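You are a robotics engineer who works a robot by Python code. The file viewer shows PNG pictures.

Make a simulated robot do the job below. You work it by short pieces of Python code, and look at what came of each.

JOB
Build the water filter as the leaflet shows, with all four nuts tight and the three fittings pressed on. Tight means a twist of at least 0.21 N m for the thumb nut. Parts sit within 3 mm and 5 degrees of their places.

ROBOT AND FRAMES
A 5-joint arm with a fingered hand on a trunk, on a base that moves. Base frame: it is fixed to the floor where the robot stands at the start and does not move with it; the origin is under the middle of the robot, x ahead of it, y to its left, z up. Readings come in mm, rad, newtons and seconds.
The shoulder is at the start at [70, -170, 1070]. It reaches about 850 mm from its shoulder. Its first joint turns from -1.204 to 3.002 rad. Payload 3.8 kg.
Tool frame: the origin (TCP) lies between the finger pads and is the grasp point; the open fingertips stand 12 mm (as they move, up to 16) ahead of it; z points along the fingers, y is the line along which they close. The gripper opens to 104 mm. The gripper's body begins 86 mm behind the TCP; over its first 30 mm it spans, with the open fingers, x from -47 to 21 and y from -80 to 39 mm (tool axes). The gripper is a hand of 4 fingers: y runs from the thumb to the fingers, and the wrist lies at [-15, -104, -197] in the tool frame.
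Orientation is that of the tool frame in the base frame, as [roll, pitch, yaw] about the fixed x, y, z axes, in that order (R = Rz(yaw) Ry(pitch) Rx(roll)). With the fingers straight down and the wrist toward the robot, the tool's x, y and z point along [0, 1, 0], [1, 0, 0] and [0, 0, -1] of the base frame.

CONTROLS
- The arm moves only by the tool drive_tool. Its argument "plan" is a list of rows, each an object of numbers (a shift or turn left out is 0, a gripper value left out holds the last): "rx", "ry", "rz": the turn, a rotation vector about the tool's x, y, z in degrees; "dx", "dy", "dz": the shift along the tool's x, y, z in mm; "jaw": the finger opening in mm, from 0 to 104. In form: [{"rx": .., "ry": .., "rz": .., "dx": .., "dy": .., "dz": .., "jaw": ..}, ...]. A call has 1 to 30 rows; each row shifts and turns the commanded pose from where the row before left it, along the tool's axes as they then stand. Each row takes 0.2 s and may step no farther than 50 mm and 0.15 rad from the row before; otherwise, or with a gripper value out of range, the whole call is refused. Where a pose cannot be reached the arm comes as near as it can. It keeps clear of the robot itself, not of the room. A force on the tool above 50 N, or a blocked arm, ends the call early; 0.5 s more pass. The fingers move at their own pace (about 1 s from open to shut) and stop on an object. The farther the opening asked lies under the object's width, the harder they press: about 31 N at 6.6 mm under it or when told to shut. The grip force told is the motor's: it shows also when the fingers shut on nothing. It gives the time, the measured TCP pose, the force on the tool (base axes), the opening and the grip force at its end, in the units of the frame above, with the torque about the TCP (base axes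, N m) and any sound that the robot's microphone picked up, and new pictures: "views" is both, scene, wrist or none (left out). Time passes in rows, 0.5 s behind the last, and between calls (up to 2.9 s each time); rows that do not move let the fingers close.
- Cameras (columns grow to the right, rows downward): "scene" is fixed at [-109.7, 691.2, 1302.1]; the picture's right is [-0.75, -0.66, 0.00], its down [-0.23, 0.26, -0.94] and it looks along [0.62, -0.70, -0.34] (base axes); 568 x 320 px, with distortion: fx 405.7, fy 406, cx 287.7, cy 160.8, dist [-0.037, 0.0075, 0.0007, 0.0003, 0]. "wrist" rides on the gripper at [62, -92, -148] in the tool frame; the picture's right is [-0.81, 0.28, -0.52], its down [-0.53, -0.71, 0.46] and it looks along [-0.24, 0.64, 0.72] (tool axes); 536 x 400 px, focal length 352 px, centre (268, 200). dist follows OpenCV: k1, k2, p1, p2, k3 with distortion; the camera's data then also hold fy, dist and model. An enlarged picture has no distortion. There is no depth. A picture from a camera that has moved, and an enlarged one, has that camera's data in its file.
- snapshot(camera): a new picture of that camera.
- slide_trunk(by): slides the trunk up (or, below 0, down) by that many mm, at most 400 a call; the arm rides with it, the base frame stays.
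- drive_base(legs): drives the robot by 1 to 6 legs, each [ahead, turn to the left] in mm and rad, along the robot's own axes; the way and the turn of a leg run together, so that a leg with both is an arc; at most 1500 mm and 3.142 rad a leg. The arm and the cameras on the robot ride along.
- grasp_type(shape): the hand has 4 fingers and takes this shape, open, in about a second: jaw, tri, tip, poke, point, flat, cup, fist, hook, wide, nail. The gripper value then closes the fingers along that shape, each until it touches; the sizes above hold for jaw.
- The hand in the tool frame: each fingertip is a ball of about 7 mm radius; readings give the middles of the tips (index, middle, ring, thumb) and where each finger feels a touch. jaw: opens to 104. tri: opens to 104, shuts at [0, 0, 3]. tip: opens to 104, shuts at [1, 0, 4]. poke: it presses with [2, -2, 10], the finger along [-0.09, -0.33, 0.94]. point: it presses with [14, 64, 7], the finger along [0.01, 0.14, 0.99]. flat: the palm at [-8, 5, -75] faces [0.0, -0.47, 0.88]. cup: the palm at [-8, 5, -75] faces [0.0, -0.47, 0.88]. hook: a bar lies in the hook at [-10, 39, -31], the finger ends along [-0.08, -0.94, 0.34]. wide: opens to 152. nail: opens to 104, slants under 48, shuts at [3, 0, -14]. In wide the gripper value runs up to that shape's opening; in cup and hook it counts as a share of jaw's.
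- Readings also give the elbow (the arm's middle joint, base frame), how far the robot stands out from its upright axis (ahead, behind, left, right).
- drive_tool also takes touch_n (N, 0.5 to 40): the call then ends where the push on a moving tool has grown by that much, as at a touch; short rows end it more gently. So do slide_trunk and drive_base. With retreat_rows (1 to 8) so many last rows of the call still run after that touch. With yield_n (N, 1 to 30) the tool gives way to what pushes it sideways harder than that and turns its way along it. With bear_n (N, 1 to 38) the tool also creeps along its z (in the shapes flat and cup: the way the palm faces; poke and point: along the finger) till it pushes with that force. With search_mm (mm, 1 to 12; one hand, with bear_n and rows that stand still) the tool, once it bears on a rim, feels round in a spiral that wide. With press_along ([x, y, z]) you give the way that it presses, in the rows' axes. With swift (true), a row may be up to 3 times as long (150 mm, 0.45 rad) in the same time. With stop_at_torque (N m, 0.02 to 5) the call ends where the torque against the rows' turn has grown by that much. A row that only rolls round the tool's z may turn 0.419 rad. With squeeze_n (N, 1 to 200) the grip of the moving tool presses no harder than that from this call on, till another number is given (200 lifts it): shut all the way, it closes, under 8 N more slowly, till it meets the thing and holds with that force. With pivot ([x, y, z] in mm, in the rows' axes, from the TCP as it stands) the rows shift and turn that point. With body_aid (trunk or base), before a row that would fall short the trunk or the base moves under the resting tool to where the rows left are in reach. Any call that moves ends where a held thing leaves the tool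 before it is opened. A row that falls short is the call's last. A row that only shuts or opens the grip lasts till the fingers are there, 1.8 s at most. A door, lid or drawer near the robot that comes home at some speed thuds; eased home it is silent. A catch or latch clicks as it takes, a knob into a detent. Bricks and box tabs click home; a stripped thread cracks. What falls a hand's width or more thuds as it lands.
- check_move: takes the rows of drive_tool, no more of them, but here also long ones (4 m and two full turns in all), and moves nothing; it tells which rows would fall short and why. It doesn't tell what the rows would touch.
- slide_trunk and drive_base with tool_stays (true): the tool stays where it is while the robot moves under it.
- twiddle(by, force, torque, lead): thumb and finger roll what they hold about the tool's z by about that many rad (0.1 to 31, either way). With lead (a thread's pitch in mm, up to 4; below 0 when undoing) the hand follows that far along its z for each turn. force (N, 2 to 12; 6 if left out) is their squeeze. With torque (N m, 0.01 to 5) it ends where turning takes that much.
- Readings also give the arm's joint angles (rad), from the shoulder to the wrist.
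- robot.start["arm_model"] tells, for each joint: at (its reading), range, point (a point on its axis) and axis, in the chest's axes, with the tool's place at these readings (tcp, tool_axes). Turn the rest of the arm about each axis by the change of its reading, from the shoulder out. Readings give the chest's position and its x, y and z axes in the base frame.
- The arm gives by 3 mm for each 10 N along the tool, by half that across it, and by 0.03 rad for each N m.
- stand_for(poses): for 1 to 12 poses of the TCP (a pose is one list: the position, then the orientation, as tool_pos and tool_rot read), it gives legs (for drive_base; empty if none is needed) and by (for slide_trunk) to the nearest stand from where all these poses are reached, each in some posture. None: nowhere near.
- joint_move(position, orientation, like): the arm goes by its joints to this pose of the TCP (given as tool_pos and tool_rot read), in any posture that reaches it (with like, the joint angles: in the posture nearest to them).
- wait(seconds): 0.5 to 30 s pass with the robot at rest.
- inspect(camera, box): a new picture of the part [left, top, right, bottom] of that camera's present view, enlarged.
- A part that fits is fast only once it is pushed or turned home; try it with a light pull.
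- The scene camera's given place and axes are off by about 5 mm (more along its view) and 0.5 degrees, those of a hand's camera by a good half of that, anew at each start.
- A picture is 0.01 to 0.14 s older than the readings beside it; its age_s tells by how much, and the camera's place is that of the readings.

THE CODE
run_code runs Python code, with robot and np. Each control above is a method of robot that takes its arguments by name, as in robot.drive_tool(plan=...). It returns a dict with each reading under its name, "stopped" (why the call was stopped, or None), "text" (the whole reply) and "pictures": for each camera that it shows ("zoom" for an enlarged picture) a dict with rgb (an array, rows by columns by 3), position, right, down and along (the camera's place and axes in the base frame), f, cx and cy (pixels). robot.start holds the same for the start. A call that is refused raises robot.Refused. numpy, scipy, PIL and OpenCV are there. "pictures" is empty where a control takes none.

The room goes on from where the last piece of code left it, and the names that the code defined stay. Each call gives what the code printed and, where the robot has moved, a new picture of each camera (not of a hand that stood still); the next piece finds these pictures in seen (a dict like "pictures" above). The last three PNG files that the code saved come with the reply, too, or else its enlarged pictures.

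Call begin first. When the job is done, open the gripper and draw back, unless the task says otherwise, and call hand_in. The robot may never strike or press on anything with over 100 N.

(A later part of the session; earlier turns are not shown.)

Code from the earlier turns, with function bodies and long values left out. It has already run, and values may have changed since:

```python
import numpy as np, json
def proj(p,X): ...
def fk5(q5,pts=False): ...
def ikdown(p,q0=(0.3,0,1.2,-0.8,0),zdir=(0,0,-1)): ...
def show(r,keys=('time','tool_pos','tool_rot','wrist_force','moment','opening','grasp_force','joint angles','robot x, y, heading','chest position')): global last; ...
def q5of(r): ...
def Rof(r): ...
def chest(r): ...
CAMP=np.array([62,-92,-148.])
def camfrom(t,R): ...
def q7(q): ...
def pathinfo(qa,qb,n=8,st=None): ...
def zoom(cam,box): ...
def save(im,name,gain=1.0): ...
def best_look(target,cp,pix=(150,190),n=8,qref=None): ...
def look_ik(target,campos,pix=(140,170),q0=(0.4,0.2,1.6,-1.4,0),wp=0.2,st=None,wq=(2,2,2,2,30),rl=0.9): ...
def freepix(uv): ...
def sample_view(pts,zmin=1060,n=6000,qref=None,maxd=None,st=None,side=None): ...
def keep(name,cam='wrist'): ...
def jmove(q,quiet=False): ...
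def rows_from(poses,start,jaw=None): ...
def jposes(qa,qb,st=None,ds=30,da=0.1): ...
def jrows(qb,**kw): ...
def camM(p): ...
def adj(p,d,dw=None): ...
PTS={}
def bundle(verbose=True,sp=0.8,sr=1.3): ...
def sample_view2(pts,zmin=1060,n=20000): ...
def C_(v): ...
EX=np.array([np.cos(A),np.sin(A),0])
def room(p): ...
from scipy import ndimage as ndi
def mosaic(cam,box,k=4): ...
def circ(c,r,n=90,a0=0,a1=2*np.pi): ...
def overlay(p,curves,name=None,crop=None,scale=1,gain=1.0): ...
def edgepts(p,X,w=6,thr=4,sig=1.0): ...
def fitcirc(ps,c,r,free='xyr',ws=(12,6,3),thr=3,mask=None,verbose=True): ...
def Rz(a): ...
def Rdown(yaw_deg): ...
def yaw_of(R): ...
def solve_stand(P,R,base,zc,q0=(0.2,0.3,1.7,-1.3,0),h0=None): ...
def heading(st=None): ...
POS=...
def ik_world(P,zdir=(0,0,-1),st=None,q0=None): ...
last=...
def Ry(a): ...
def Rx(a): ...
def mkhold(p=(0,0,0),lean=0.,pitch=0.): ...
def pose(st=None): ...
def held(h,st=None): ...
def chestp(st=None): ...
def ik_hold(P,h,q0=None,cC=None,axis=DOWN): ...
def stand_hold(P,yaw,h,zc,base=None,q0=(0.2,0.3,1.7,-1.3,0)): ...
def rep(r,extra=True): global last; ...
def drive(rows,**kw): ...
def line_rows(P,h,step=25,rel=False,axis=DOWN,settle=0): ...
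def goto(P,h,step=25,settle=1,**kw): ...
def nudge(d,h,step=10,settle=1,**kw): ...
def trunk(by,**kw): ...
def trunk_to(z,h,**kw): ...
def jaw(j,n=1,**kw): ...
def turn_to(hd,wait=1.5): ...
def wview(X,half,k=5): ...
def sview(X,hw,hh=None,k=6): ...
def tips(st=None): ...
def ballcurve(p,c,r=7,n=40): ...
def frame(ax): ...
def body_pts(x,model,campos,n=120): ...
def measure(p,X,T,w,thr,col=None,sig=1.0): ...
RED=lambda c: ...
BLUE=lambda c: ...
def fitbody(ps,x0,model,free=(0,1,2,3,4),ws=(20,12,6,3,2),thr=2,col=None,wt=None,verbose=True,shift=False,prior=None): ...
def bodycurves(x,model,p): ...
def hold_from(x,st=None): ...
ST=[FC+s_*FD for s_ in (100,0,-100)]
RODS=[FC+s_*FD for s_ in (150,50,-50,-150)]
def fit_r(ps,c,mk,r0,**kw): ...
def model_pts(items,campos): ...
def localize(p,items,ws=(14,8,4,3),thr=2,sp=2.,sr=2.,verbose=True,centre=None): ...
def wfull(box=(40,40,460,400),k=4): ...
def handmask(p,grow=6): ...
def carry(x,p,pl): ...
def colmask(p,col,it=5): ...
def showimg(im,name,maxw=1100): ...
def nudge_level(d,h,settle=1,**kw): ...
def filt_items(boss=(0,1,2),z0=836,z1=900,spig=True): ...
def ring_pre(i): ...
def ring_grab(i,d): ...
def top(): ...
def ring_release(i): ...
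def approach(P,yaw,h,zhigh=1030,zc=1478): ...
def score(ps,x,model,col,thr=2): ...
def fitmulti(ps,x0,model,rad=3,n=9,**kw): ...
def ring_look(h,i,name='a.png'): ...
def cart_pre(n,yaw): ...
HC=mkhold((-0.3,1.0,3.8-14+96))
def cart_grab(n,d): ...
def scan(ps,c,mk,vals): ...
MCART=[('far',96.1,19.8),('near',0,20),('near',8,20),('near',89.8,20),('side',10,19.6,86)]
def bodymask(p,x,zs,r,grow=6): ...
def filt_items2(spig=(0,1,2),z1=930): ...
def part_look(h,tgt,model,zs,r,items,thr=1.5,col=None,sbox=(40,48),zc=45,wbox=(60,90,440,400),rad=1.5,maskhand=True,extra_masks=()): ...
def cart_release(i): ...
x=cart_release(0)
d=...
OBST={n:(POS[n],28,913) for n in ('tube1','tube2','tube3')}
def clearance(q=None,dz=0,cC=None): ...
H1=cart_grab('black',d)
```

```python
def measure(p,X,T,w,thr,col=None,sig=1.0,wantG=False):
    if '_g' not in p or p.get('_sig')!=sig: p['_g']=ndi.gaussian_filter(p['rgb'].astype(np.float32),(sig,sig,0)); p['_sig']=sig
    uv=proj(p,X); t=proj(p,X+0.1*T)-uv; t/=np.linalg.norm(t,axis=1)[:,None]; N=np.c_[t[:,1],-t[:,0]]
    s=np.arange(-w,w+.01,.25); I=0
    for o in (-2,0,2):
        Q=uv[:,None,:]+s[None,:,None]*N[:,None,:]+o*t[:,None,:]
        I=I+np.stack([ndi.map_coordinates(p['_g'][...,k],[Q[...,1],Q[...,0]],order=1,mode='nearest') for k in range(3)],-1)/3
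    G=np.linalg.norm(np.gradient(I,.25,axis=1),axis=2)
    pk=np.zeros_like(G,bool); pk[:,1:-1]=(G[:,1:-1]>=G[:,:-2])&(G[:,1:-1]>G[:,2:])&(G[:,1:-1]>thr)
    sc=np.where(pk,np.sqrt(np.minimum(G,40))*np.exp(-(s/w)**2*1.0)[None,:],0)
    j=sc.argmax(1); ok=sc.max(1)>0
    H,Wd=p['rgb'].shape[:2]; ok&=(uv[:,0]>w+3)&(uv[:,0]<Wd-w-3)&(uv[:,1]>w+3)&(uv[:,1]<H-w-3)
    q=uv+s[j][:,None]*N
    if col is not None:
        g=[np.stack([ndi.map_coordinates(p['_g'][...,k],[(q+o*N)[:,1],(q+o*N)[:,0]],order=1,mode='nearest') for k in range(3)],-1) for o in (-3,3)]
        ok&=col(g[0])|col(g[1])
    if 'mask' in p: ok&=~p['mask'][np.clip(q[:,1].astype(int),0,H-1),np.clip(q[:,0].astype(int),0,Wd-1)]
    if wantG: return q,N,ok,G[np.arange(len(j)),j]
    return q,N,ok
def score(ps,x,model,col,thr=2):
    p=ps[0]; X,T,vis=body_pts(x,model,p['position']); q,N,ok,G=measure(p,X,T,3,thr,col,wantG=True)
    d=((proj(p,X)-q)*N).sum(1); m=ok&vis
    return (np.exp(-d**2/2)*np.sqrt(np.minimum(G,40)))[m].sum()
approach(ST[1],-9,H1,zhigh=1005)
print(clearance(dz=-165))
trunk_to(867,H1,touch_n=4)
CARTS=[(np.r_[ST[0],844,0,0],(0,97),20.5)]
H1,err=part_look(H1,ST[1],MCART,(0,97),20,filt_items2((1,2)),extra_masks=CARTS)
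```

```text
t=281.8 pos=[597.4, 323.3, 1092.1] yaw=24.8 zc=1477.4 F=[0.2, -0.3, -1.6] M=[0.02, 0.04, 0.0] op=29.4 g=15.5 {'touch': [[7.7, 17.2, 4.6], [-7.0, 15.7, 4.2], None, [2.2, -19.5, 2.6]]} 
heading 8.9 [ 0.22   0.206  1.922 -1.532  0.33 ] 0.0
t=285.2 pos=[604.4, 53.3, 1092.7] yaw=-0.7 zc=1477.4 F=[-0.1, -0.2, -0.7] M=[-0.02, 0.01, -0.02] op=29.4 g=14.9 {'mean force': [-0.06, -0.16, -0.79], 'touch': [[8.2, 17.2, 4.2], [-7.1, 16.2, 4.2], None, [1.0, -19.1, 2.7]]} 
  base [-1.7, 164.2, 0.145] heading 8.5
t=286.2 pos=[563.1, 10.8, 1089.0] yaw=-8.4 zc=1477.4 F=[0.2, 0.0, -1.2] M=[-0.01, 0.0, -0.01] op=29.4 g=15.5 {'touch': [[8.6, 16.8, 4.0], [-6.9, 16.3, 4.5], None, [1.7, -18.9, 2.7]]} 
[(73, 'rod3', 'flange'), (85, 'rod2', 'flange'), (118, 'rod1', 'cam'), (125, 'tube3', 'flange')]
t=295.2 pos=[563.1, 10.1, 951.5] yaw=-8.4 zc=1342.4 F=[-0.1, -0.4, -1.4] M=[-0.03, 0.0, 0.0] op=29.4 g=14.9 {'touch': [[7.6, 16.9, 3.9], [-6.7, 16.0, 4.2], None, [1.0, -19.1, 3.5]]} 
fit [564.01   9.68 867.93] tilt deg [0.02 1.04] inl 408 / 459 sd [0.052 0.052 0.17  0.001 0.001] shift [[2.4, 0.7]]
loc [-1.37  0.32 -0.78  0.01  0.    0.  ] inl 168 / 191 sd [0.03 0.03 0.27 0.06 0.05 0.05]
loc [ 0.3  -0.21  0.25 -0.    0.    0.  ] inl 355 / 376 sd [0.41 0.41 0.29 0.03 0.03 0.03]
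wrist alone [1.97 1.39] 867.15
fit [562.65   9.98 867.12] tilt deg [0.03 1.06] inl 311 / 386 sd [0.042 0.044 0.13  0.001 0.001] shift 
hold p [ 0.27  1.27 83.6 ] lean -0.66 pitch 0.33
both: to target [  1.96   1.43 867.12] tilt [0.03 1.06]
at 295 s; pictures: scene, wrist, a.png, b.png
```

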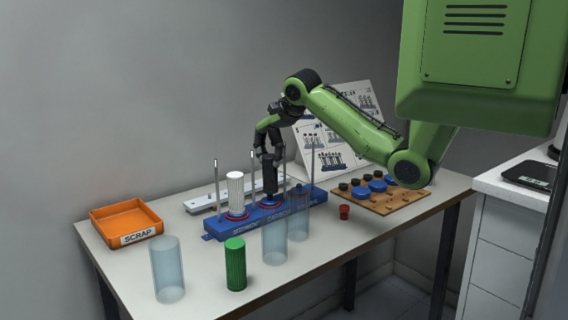

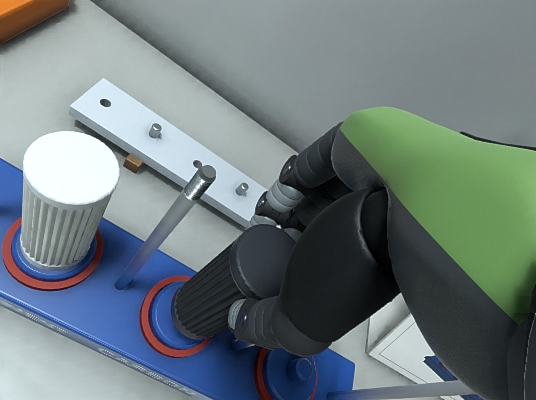

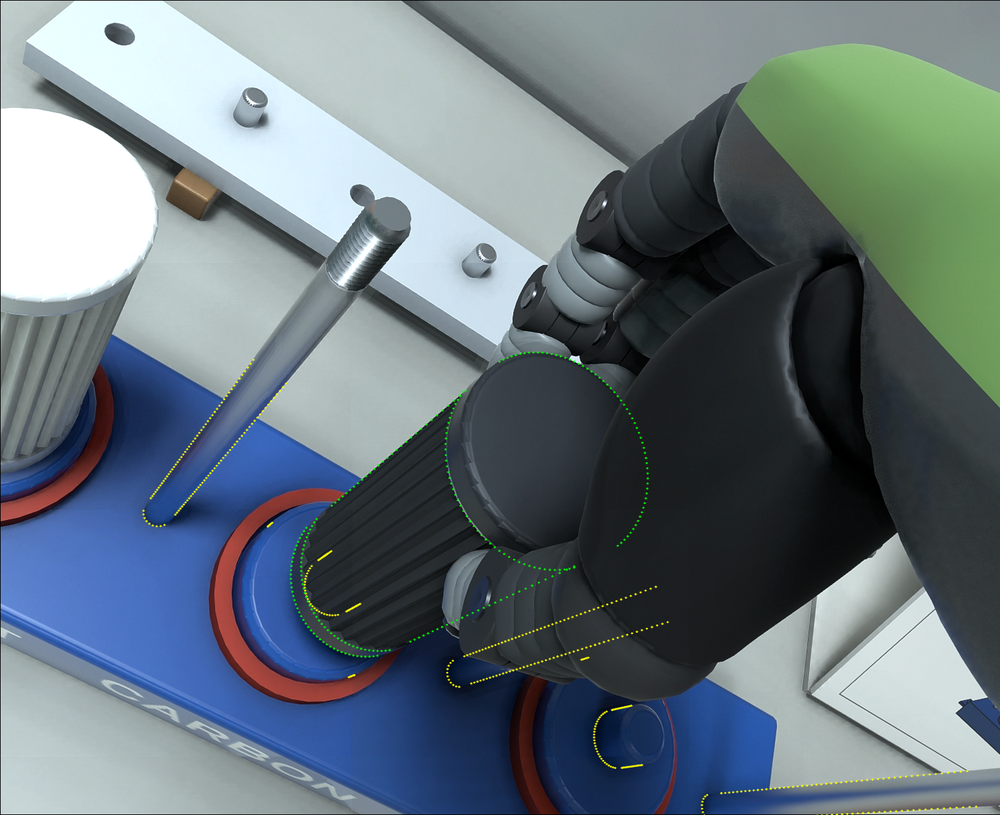

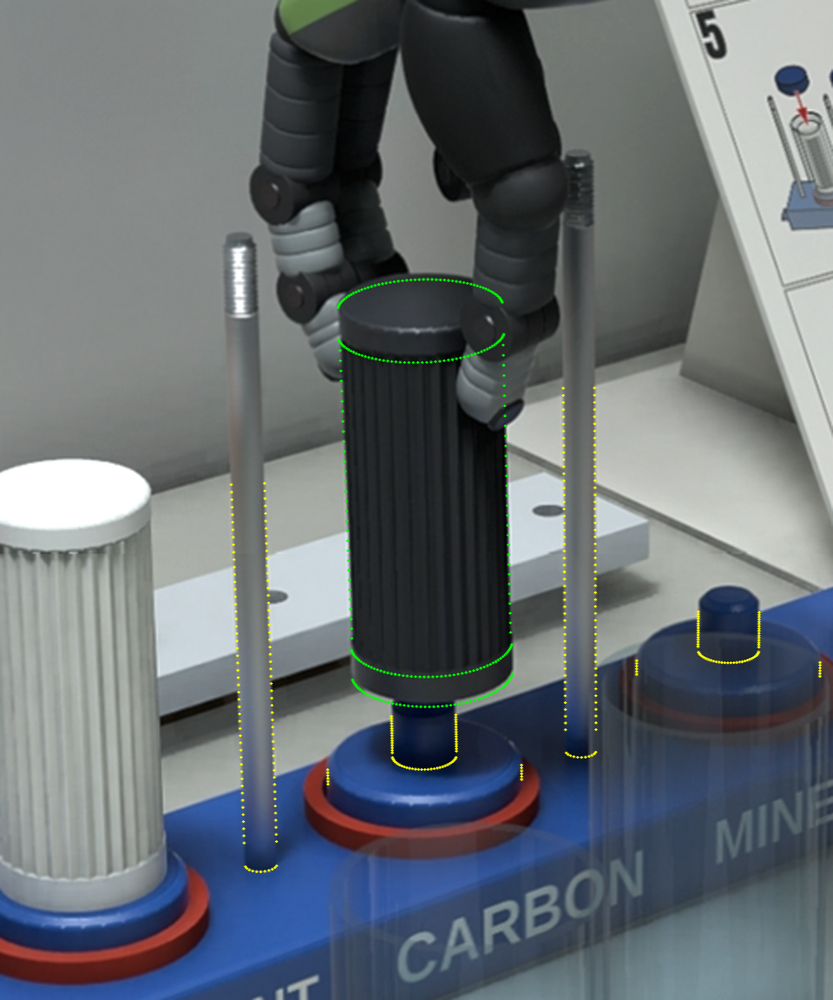

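```python
def cart_seat(i,H1,err,masks):
    for k in range(3):
        if np.hypot(*err[:2])<0.9: break
        nudge([err[0],err[1],0],H1)
        H1,err=part_look(H1,ST[i],MCART,(0,97),20,filt_items2(tuple(range(i,3))),extra_masks=masks)
    if np.hypot(*err[:2])<1.2:
        trunk(840-err[2],touch_n=4)
        print(held(H1))
        s=sview([*ST[i],880],30,40); overlay(s,[circ([*ST[i],844],20,40)],'c.png',scale=2,gain=1.1)
    return H1,err
H1,err=cart_seat(1,H1,err,CARTS)
```

```text
t=295.7 pos=[565.0, 11.6, 950.6] yaw=-8.1 zc=1342.4 F=[-1.0, 0.3, -1.3] M=[0.02, 0.01, -0.03] op=29.4 g=15.3 {'touch': [[8.1, 16.4, 4.2], [-6.5, 16.1, 3.8], None, [1.0, -18.9, 3.1]]} 
fit [565.96  12.86 867.91] tilt deg [0.16 0.81] inl 382 / 435 sd [0.051 0.053 0.179 0.001 0.001] shift [[3.5, 0.9]]
loc [-1.08 -0.96 -1.05  0.01 -0.    0.  ] inl 157 / 177 sd [0.04 0.03 0.26 0.05 0.05 0.05]
loc [ 0.34 -0.29  0.34 -0.    0.    0.  ] inl 348 / 368 sd [0.43 0.43 0.3  0.03 0.03 0.03]
wrist alone [-0.27 -0.5 ] 866.86
fit [564.56  12.2  868.17] tilt deg [-0.1   0.87] inl 399 / 464 sd [0.036 0.035 0.074 0.001 0.   ] shift 
hold p [ 1.87  0.62 81.37] lean -0.68 pitch 0.37
both: to target [  0.05  -0.79 868.17] tilt [-0.1   0.87]
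t=298.1 pos=[566.4, 11.3, 928.1] yaw=-8.2 zc=1316.2 F=[0.5, 0.3, 1.4] M=[0.01, -0.04, -0.01] op=29.4 g=14.9 {'touch': [[8.0, 17.1, 4.1], [-7.8, 15.9, 3.2], None, [1.1, -19.5, 2.6]]} STOP: the force on the tool changed by as much as was asked; the commanded pose is now the measured one
[567.214  12.91  846.722]
at 298 s; pictures: scene, wrist, a.png, b.png, c.png
```

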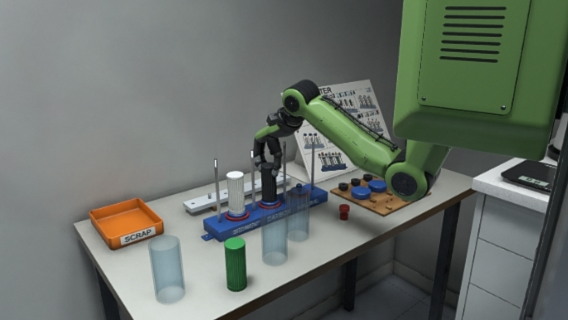

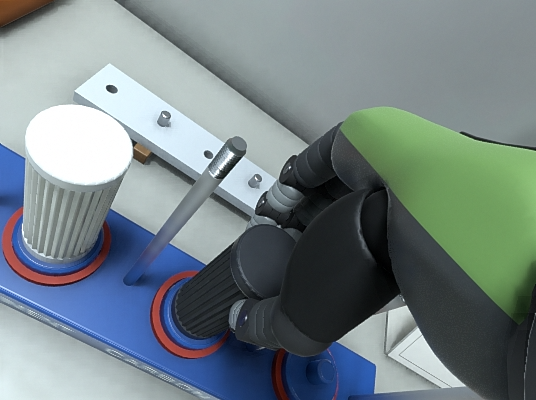

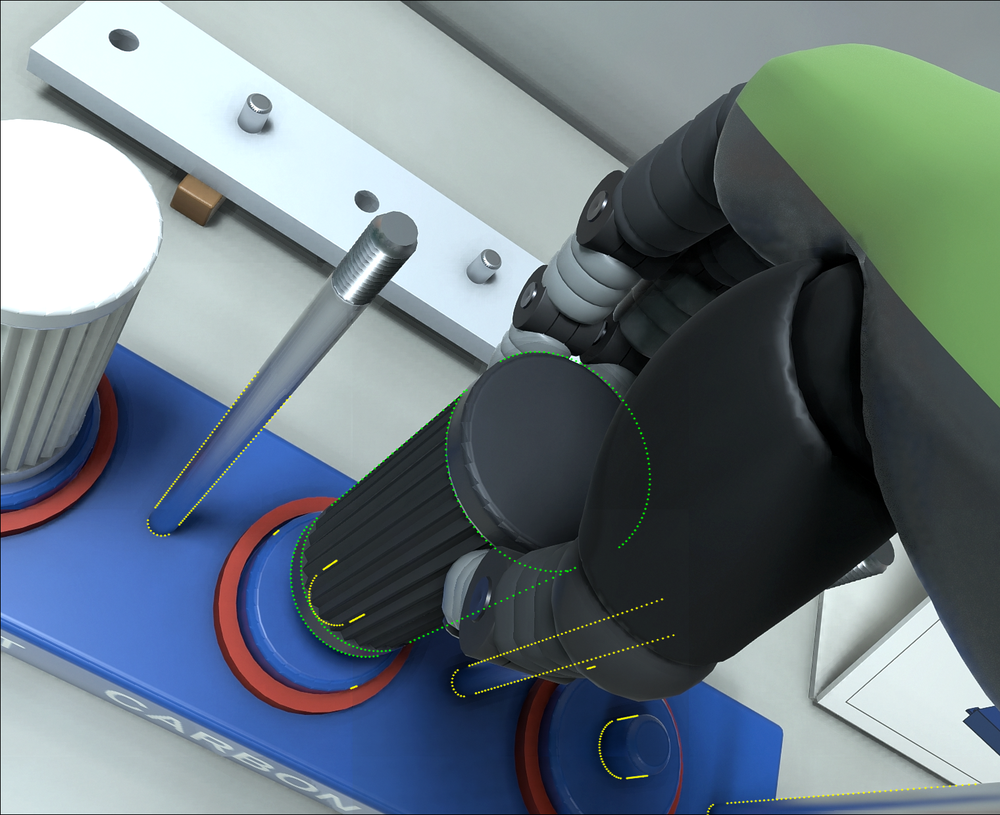

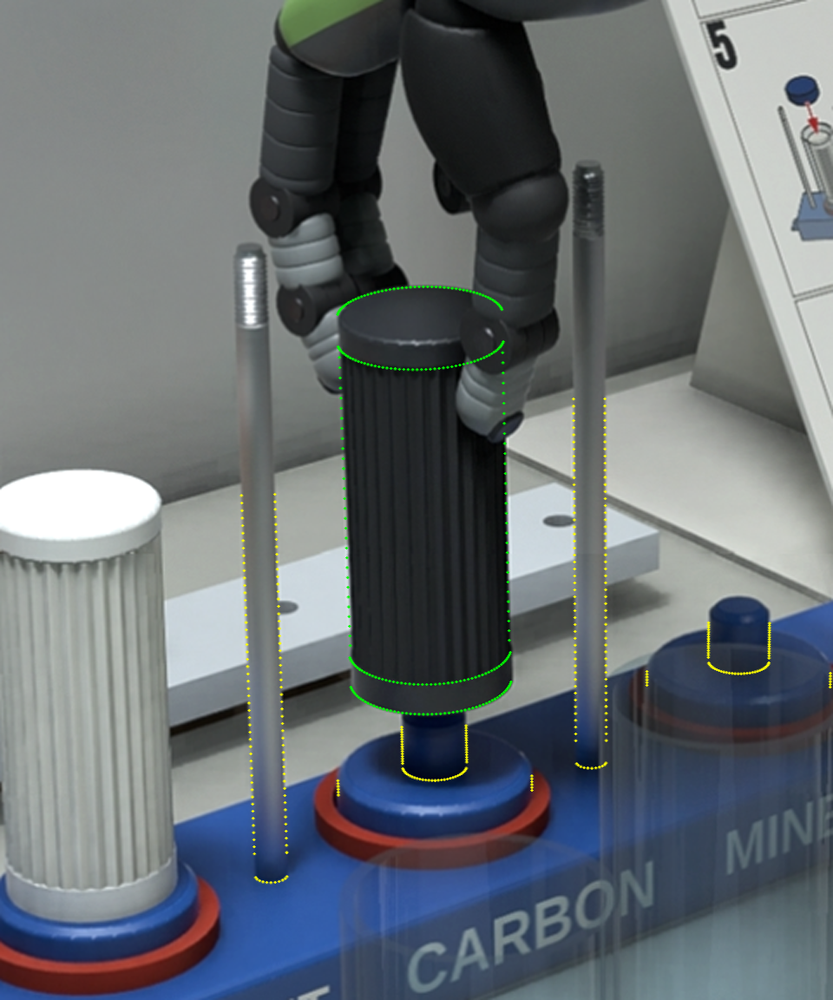

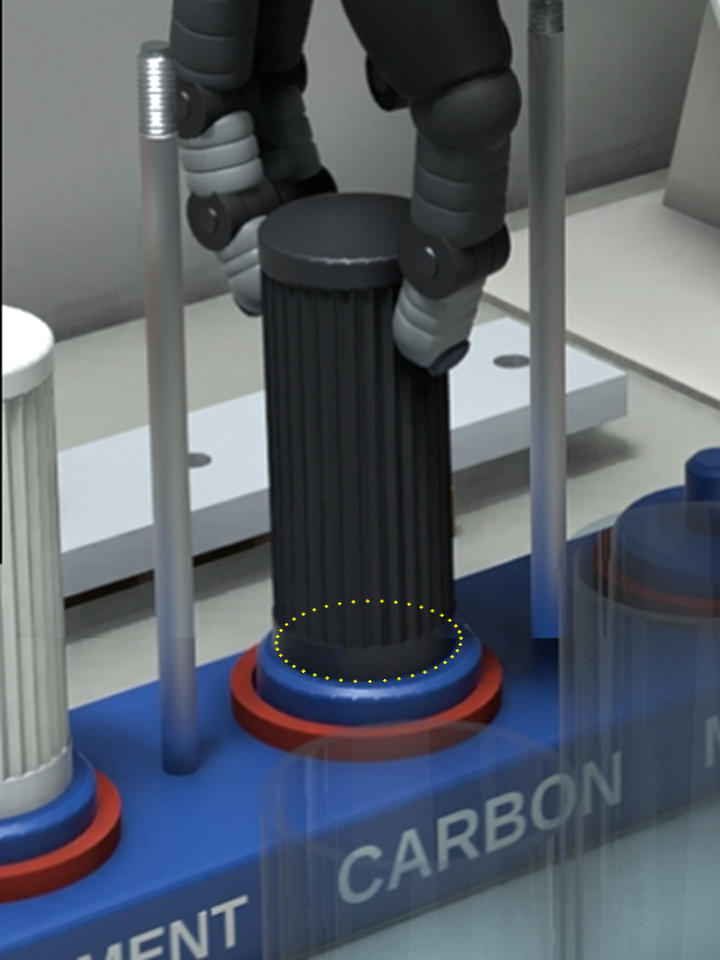

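```python
x=cart_release(1)
for yw in (30,35,40,45):
    hd,q,e=stand_hold([*POS['green'],1005],yw,HC,1478); OB=OBST.pop('green')
    print(yw,hd,q,e,clearance(q,cC=(np.r_[chestp()[0][:2],1478-205],Rz(np.radians(hd))))); OBST['green']=OB
```

```text
t=299.7 pos=[566.7, 11.2, 928.0] yaw=-8.2 zc=1316.1 F=[-0.8, -0.4, -0.2] M=[-0.04, 0.01, 0.0] op=55.6 g=0.1 {'mean force': [-0.14, 0.05, 0.21]} 
t=303.1 pos=[566.6, 11.7, 972.3] yaw=-8.2 zc=1359.2 F=[-0.1, 0.3, 0.3] M=[-0.02, 0.02, -0.01] op=55.6 g=0.1  
fit [565.26  11.32 842.96] tilt deg [ 0.16 -0.01] inl 506 / 536 sd [0.047 0.043 0.158 0.001 0.001] shift [[-0.4, -1.4]]
off [-0.645  0.078]
30 44.59822857411615 [-0.287  0.247  2.475 -1.573  0.4  ] 2.3999999121394066e-05 [(100, 'tube2', 'flange'), (127, 'table', 'elbow'), (153, 'tube3', 'forearm'), (171, 'tube1', 'flange')]
35 35.9669488001268 [-0.184  0.015  2.409 -1.58   0.025] 2.399999912139382e-05 [(97, 'tube2', 'flange'), (156, 'table', 'elbow'), (162, 'tube3', 'flange'), (171, 'tube1', 'flange')]
40 28.489375524403773 [-0.119 -0.165  2.342 -1.593 -0.274] 2.3999999121393544e-05 [(94, 'tube2', 'flange'), (157, 'tube3', 'flange'), (172, 'tube1', 'flange'), (185, 'table', 'elbow')]
45 22.16407281045095 [-0.077 -0.301  2.276 -1.615 -0.513] 2.399999918800692e-05 [(92, 'tube2', 'flange'), (153, 'tube3', 'flange'), (172, 'tube1', 'flange'), (186, 'rod1', 'flange')]
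at 303 s; pictures: scene, wrist, c.png
```

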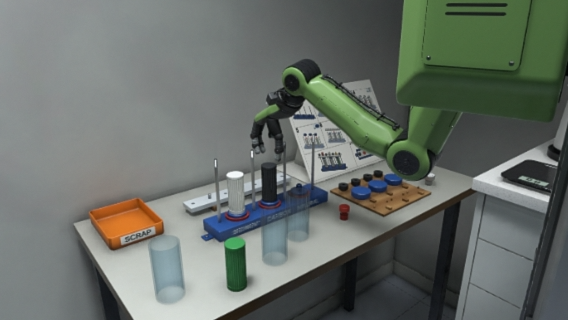

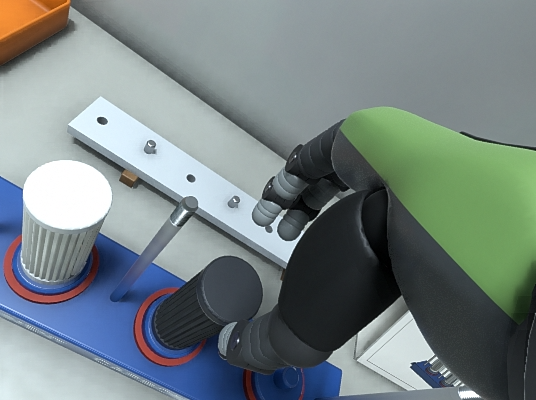

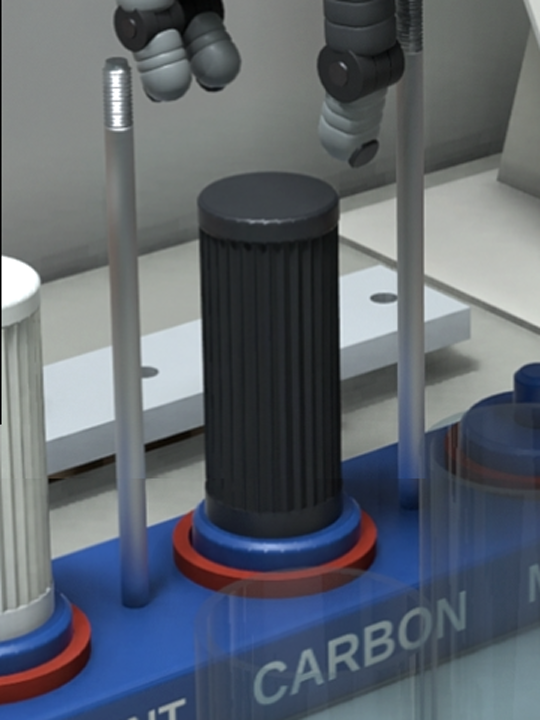

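```python
d=cart_pre('green',37)
if np.hypot(*d[:2])<4: H1=cart_grab('green',d); OBST.pop('green')
```

```text
t=305.1 pos=[566.6, 10.3, 1089.6] yaw=-8.2 zc=1480.1 F=[-0.3, -0.1, 0.1] M=[0.0, 0.01, 0.02] op=55.6 g=0.0  
heading 33.0 [-0.155 -0.06   2.383 -1.584 -0.099] 0.0
t=308.4 pos=[579.7, 259.4, 1090.9] yaw=16.2 zc=1480.5 F=[0.2, 0.3, -0.8] M=[-0.01, -0.02, 0.0] op=55.6 g=0.0 {'mean force': [-0.18, 0.05, -0.01]} 
  base [1.8, 165.9, 0.577] heading 33.0
t=311.2 pos=[406.8, 265.9, 1090.9] yaw=36.7 zc=1480.5 F=[-0.2, -0.3, 0.0] M=[0.03, 0.01, -0.01] op=55.6 g=0.1  
t=311.6 pos=[406.4, 266.4, 1090.8] yaw=36.9 zc=1480.5 F=[0.6, 0.3, -0.7] M=[0.02, -0.03, 0.01] op=55.6 g=0.0 {'mean force': [0.03, -0.18, -0.06]} 
t=314.3 pos=[406.9, 266.2, 920.5] yaw=36.8 zc=1311.1 F=[-1.2, 0.1, -0.1] M=[-0.01, 0.05, 0.04] op=55.6 g=0.0  
fit [406.46 266.86 800.92] tilt deg [0. 0.] inl 240 / 249 sd [0.052 0.021 0.111] shift 
d [ -1.273   0.196 -33.779]
t=314.7 pos=[406.3, 267.2, 921.1] yaw=37.0 zc=1311.1 F=[0.4, 1.0, -0.6] M=[-0.03, 0.04, -0.04] op=55.6 g=0.1  
t=317.3 pos=[406.1, 266.6, 887.1] yaw=36.7 zc=1278.8 F=[0.4, 0.4, 0.0] M=[-0.01, -0.02, -0.01] op=55.6 g=0.0  
fit [408.1  268.31 798.73] tilt deg [0. 0.] inl 202 / 220 sd [0.063 0.02  0.137] shift 
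d [ 1.218  1.173 -2.565]
t=317.8 pos=[405.9, 267.6, 884.8] yaw=36.9 zc=1278.8 F=[0.3, -0.2, 0.1] M=[-0.01, -0.02, 0.04] op=55.6 g=0.0  
t=319.3 pos=[406.3, 267.6, 884.9] yaw=36.9 zc=1278.8 F=[-0.6, 0.3, 0.2] M=[0.01, 0.01, 0.0] op=32.4 g=4.1 {'mean force': [0.2, 0.13, 0.36], 'touch': [[6.4, 16.5, 3.7], [-7.5, 18.0, 4.1], None, [-0.4, -19.0, 2.2]]} 
t=320.2 pos=[406.2, 267.6, 885.0] yaw=36.9 zc=1278.8 F=[1.2, 0.3, 0.0] M=[0.0, -0.03, -0.01] op=29.4 g=15.1 {'mean force': [-0.32, -0.17, -0.09], 'touch': [[6.9, 16.9, 3.8], [-9.9, 17.8, 3.7], None, [-0.1, -19.0, 3.0]]} 
t=321.3 pos=[406.5, 267.7, 927.0] yaw=36.9 zc=1316.8 F=[-0.4, 0.1, -1.3] M=[0.0, 0.01, -0.01] op=29.6 g=14.7 {'touch': [[6.7, 16.9, 3.5], [-7.8, 18.3, 4.2], None, [-0.2, -19.0, 4.0]]} 
fit [406.58 266.49 840.26] tilt deg [ 0.58 -0.16] inl 423 / 469 sd [0.081 0.031 0.227 0.001 0.001] shift [[2.9, 1.1]]
hold p [-1.28 -0.61 86.73] lean 0.31 pitch -0.34
at 321 s; pictures: scene, wrist, a.png, b.png
```

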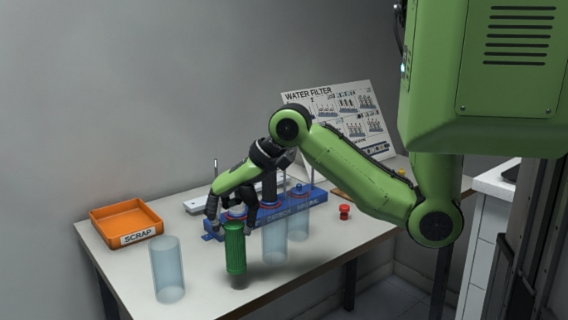

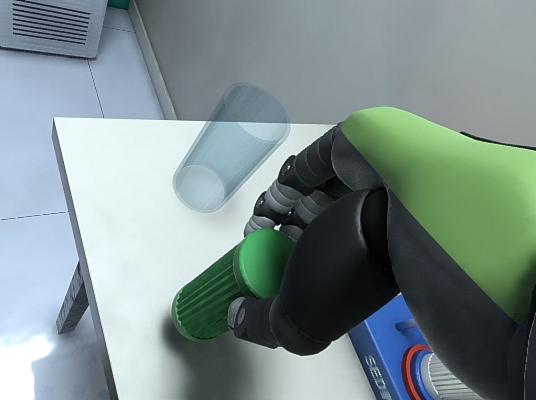

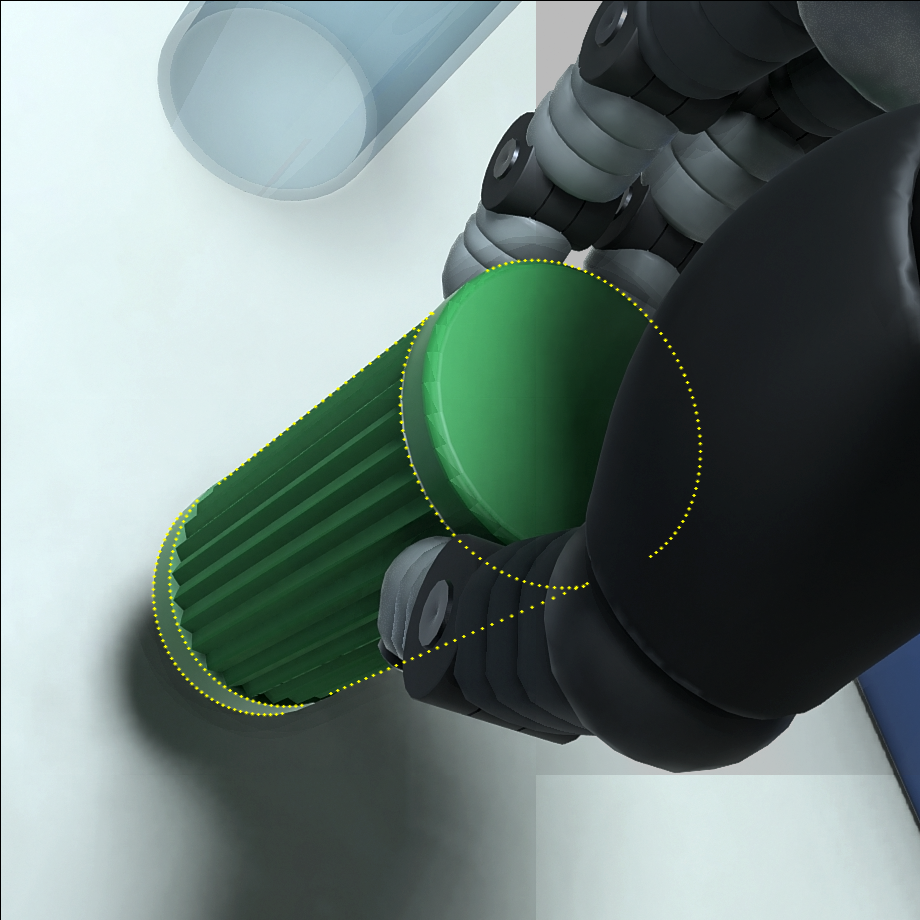

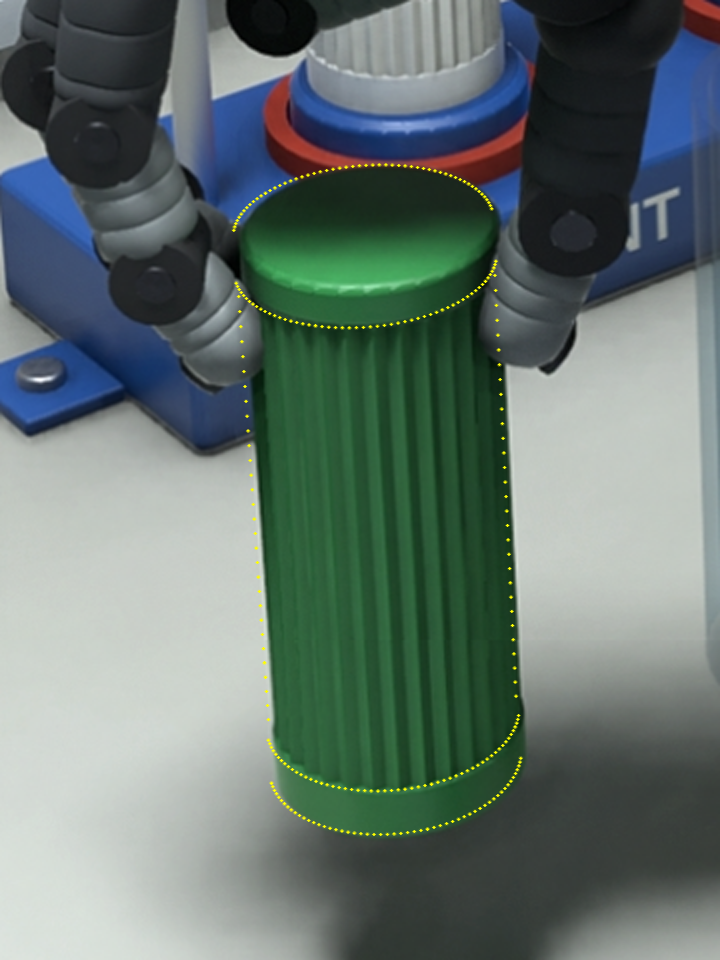

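```python
approach(ST[2],-11,H1,zhigh=1005)
print(clearance(dz=-165))
trunk_to(867,H1,touch_n=4)
CARTS=[(np.r_[ST[i],844,0,0],(0,97),20.5) for i in (0,1)]
H1,err=part_look(H1,ST[2],MCART,(0,97),20,filt_items2((2,)),extra_masks=CARTS)
```

```text
t=323.8 pos=[407.0, 267.6, 1087.6] yaw=36.9 zc=1479.3 F=[0.1, -0.5, -1.4] M=[-0.01, -0.03, 0.03] op=29.6 g=14.7 {'touch': [[7.4, 16.9, 4.4], [-8.3, 17.7, 3.9], None, [-0.1, -19.4, 3.2]]} 
heading -8.4 [ 0.348  0.033  1.758 -1.456  0.043] 0.0
t=327.8 pos=[371.9, -24.6, 1086.9] yaw=-4.5 zc=1479.3 F=[0.1, -0.4, -1.6] M=[-0.02, 0.01, 0.01] op=30.2 g=14.7 {'mean force': [-0.06, -0.11, -1.08], 'touch': [[7.5, 16.4, 4.5], [-8.4, 18.5, 4.3], None, [-0.6, -19.2, 2.6]]} 
  base [-2.3, 169.6, -0.148] heading -8.4
t=330.0 pos=[549.2, -85.3, 1092.1] yaw=-10.7 zc=1478.6 F=[-0.4, 0.6, -1.0] M=[-0.01, 0.04, 0.01] op=30.2 g=14.9 {'touch': [[6.5, 16.1, 4.4], [-8.2, 18.0, 3.8], None, [-1.2, -18.6, 3.3]]} 
[(78, 'rod4', 'flange'), (85, 'rod3', 'flange'), (114, 'rod2', 'cam'), (134, 'tube3', 'cam')]
t=339.1 pos=[547.7, -86.0, 952.8] yaw=-10.7 zc=1340.6 F=[0.4, 0.4, -0.7] M=[0.01, 0.0, -0.01] op=28.7 g=14.7 {'touch': [[5.4, 16.8, 3.7], [-7.3, 18.1, 3.9], None, [-0.8, -18.2, 3.2]]} 
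fit [548.81 -88.8  866.99] tilt deg [0.01 0.82] inl 387 / 448 sd [0.07  0.073 0.259 0.001 0.001] shift [[2.3, -1.1]]
loc [ 0.87 -1.26 -4.34 -0.   -0.    0.  ] inl 111 / 124 sd [0.15 0.06 0.54 0.05 0.05 0.05]
loc [ 0.35 -0.19  0.32 -0.   -0.    0.  ] inl 294 / 302 sd [0.47 0.55 0.34 0.02 0.02 0.03]
wrist alone [-0.64  2.68] 862.66
fit [549.53 -89.91 863.25] tilt deg [-0.12  0.85] inl 310 / 382 sd [0.037 0.041 0.102 0.001 0.001] shift 
hold p [-1.67  0.87 85.24] lean -0.3 pitch -0.1
both: to target [ -0.48   2.53 863.25] tilt [-0.12  0.85]
at 339 s; pictures: scene, wrist, a.png, b.png
```

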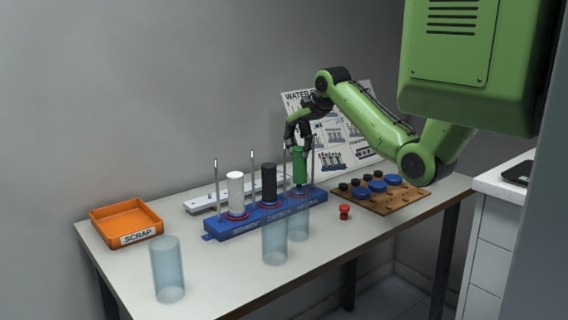

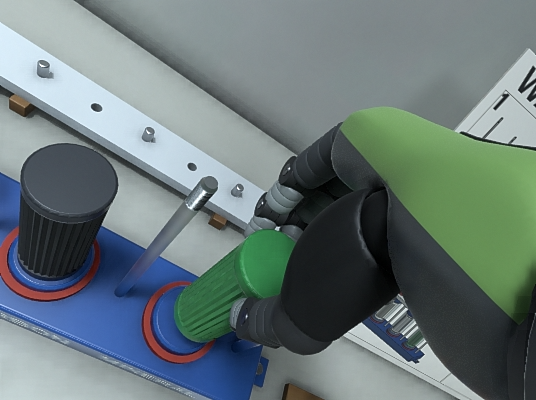

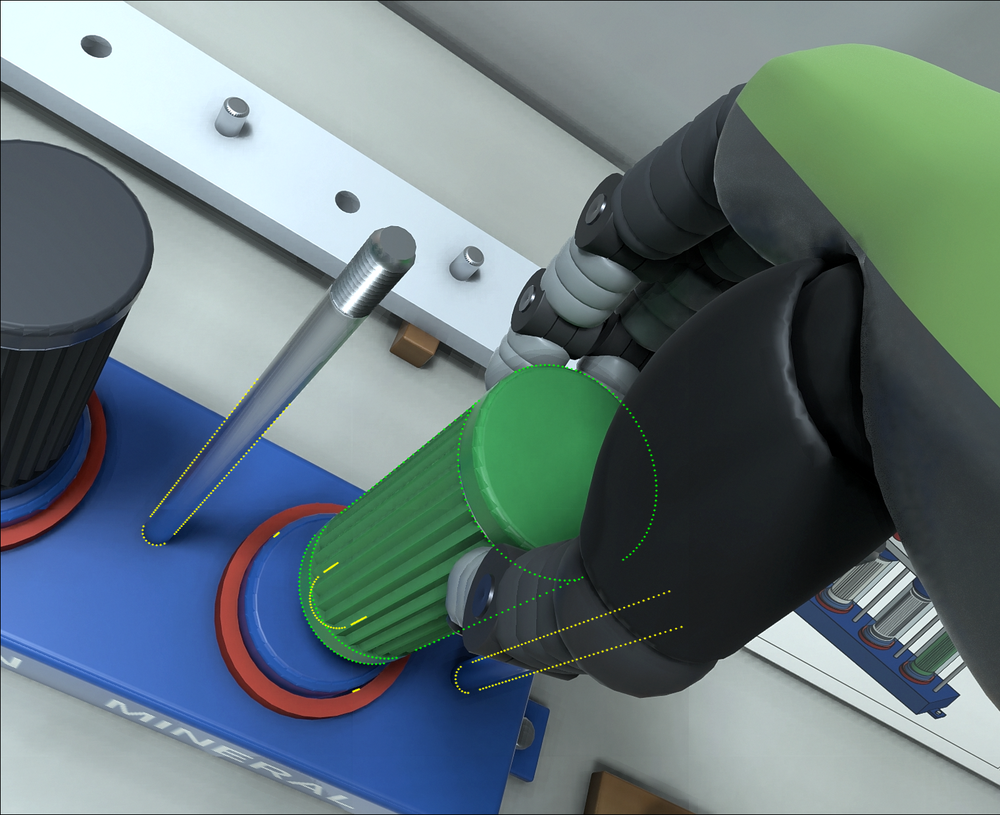

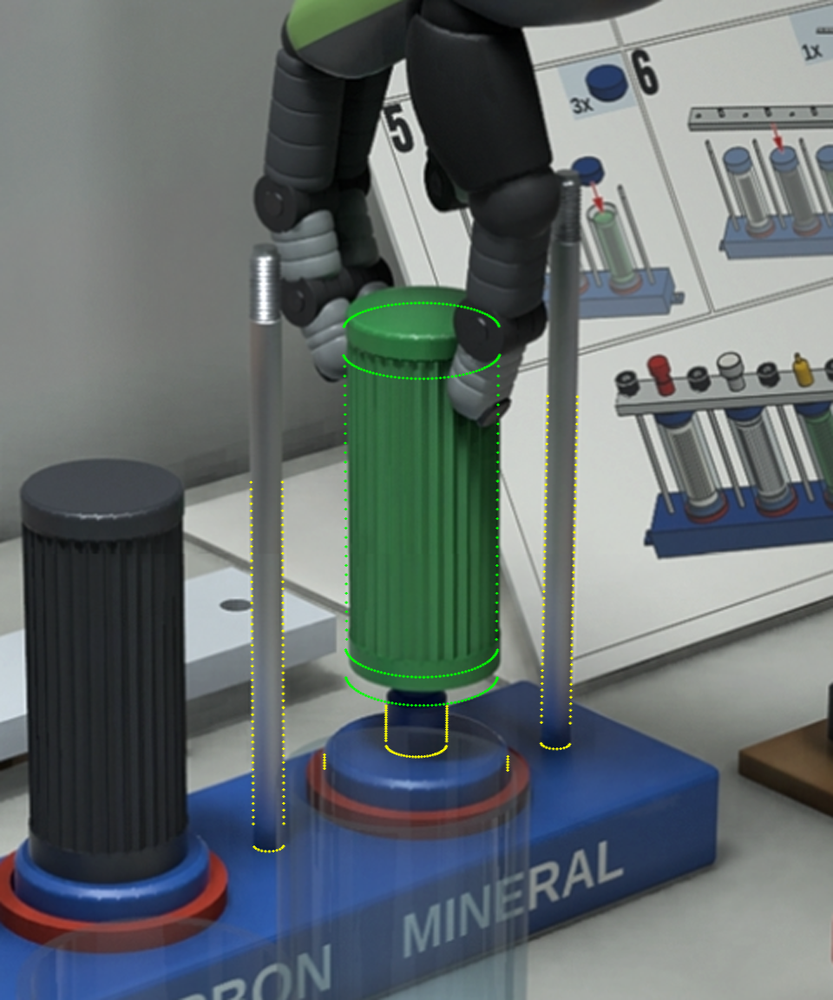

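```python
F1,F2,K0,L1,SF=[C_(v) for v in ('F1z','F2z','K0z','L1z','Sf')]
HOLES=[]
for n in ('h1','h2','h3','h4'):
    x=fitcirc([F1,F2,K0,L1,SF],PTS[n],4.5,'xyzr',ws=(4,3,2),thr=3); HOLES.append(x)
for r_ in RODS[:4]:
    x=fitcirc([F1,F2,K0,L1],[*r_,990.6],3.1,'zr',ws=(3,2),thr=3)
```

```text
[726.14 137.56 825.59   4.86] inl 477 / 600
[710.53  38.82 825.69   4.86] inl 468 / 600
[695.1  -59.86 825.59   4.89] inl 451 / 600
[ 679.5  -158.6   825.57    4.87] inl 468 / 600
[587.96 159.57 990.63   2.97] inl 149 / 480
[572.4   60.79 991.63   2.98] inl 156 / 480
[556.83 -37.99 991.7    2.97] inl 269 / 480
[ 541.26 -136.77  991.33    3.  ] inl 163 / 480
at 339 s; pictures: none, as the robot has not moved
```

```python
BARON=False
def filt_items2(spig=(0,1,2),z1=930):
    it=[(np.r_[r,0],[('side',836,3.92,z1)],120) for r in RODS]
    it+=[(np.r_[ST[i],0],[('near',844,8),('side',845,8,855)],64) for i in spig]
    it+=[(np.r_[r,0],[('near',830,3.92)],24) for r in RODS]
    it+=[(np.r_[r,0],[('all',991.4,3.0)],30) for r in RODS]
    it+=[(np.r_[ST[i],0],[('side',837,24.2,841)],24) for i in spig]
    if not BARON: it+=[(h[:3],[('all',0,4.87)],40) for h in HOLES]
    return it
H1,err=part_look(H1,ST[2],MCART,(0,97),20,filt_items2((2,)),extra_masks=CARTS)
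```

```text
fit [548.81 -88.79 867.02] tilt deg [0.   0.82] inl 391 / 445 sd [0.071 0.076 0.267 0.001 0.001] shift [[2.3, -1.0]]
loc [-0.35 -0.77  0.39 -0.    0.68  0.01] inl 191 / 196 sd [0.09 0.03 0.1  0.05 0.24 0.05]
loc [-0.04  0.28  0.54  0.    0.    0.  ] inl 297 / 320 sd [0.38 0.45 0.24 0.03 0.03 0.03]
wrist alone [0.74 2.18] 867.36
fit [548.19 -89.42 867.89] tilt deg [-0.07  0.86] inl 389 / 439 sd [0.036 0.038 0.085 0.001 0.001] shift 
hold p [-1.66  0.91 85.28] lean -0.31 pitch -0.12
both: to target [  0.86   2.04 867.89] tilt [-0.07  0.86]
at 339 s; pictures: a.png, b.png
```

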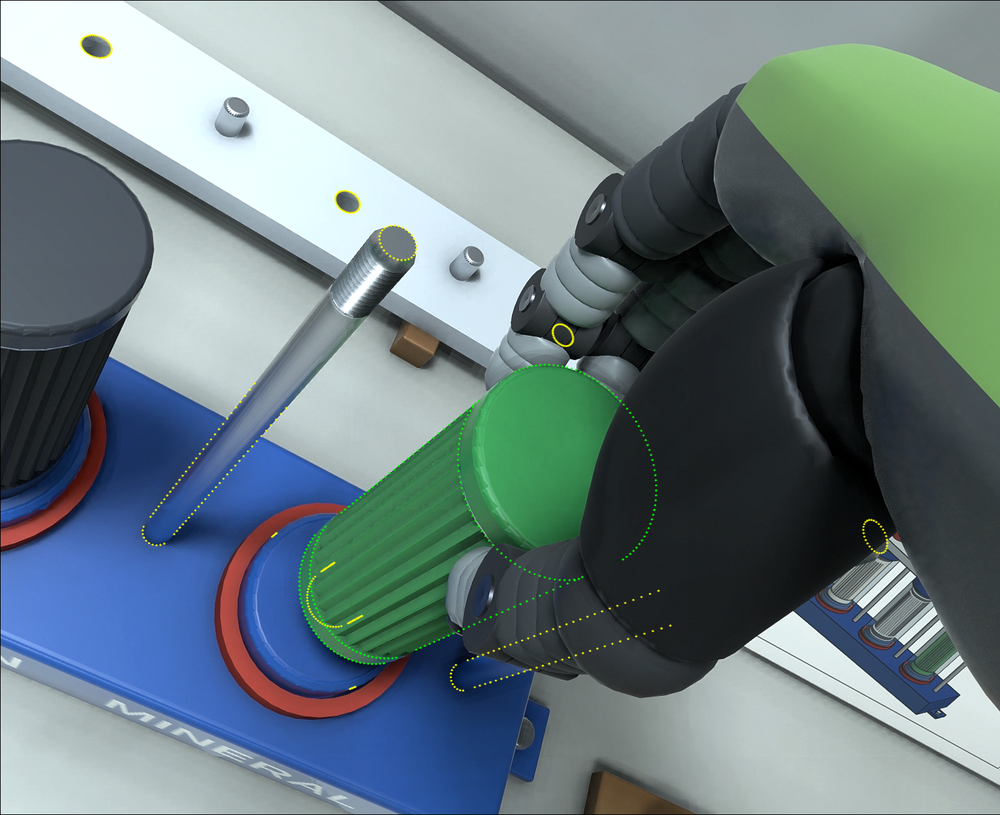

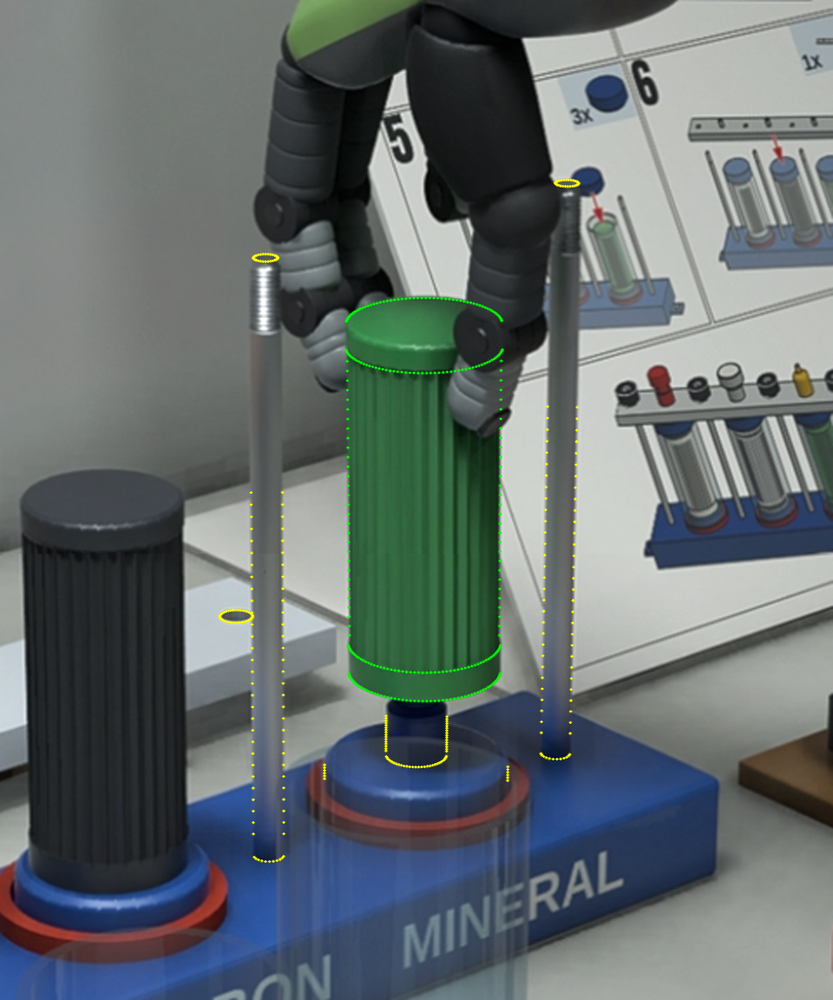

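```python
H1,err=cart_seat(2,H1,err,CARTS)
```

```text
t=339.7 pos=[549.7, -83.0, 954.6] yaw=-10.7 zc=1340.6 F=[-0.4, 0.6, -1.3] M=[0.0, 0.0, 0.0] op=28.7 g=14.7 {'touch': [[5.8, 17.2, 4.6], [-7.5, 18.6, 4.4], None, [-1.1, -18.7, 2.8]]} 
fit [551.26 -86.3  868.02] tilt deg [-0.07  0.6 ] inl 389 / 442 sd [0.072 0.075 0.271 0.001 0.001] shift [[3.4, 0.8]]
loc [-1.09 -0.4  -0.1   0.01  1.19  0.02] inl 188 / 197 sd [0.09 0.03 0.12 0.05 0.25 0.07]
loc [-0.19  0.45  0.66  0.    0.    0.  ] inl 295 / 317 sd [0.41 0.48 0.25 0.03 0.03 0.03]
wrist alone [-0.86 -0.68] 867.82
fit [549.78 -86.57 868.35] tilt deg [-0.11  0.63] inl 389 / 444 sd [0.035 0.037 0.082 0.001 0.001] shift 
hold p [-2.33  1.36 86.08] lean -0.24 pitch -0.14
both: to target [ -0.74  -0.81 868.35] tilt [-0.11  0.63]
t=340.2 pos=[550.1, -84.0, 953.3] yaw=-10.7 zc=1340.6 F=[0.0, 0.9, -1.4] M=[0.0, 0.01, -0.03] op=28.7 g=14.9 {'touch': [[6.6, 16.6, 4.4], [-7.1, 17.6, 4.2], None, [-0.9, -17.9, 2.9]]} 
fit [549.97 -87.51 866.54] tilt deg [-0.02  0.81] inl 383 / 442 sd [0.07  0.074 0.26  0.001 0.001] shift [[2.0, -1.3]]
loc [-0.44 -0.65  0.96  1.75  0.82 -0.01] inl 183 / 195 sd [0.09 0.08 0.1  0.35 0.23 0.05]
loc [0.01 0.21 0.52 0.   0.   0.  ] inl 298 / 316 sd [0.39 0.46 0.24 0.03 0.03 0.03]
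wrist alone [-0.29  0.37] 867.3
fit [549.21 -87.63 867.8 ] tilt deg [-0.07  0.74] inl 376 / 436 sd [0.035 0.038 0.082 0.001 0.001] shift 
hold p [-2.85 -0.28 86.28] lean -0.46 pitch -0.17
both: to target [ -0.17   0.25 867.8 ] tilt [-0.07  0.74]
t=342.6 pos=[548.3, -85.3, 929.8] yaw=-10.8 zc=1315.0 F=[0.0, 0.1, 0.2] M=[0.0, 0.01, -0.01] op=28.6 g=14.9 {'touch': [[6.3, 17.3, 3.8], [-8.4, 17.4, 4.5], None, [-0.5, -18.9, 3.4]]} STOP: the force on the tool changed by as much as was asked; the commanded pose is now the measured one
[547.925 -88.833 843.547]
at 343 s; pictures: scene, wrist, a.png, b.png, c.png
```

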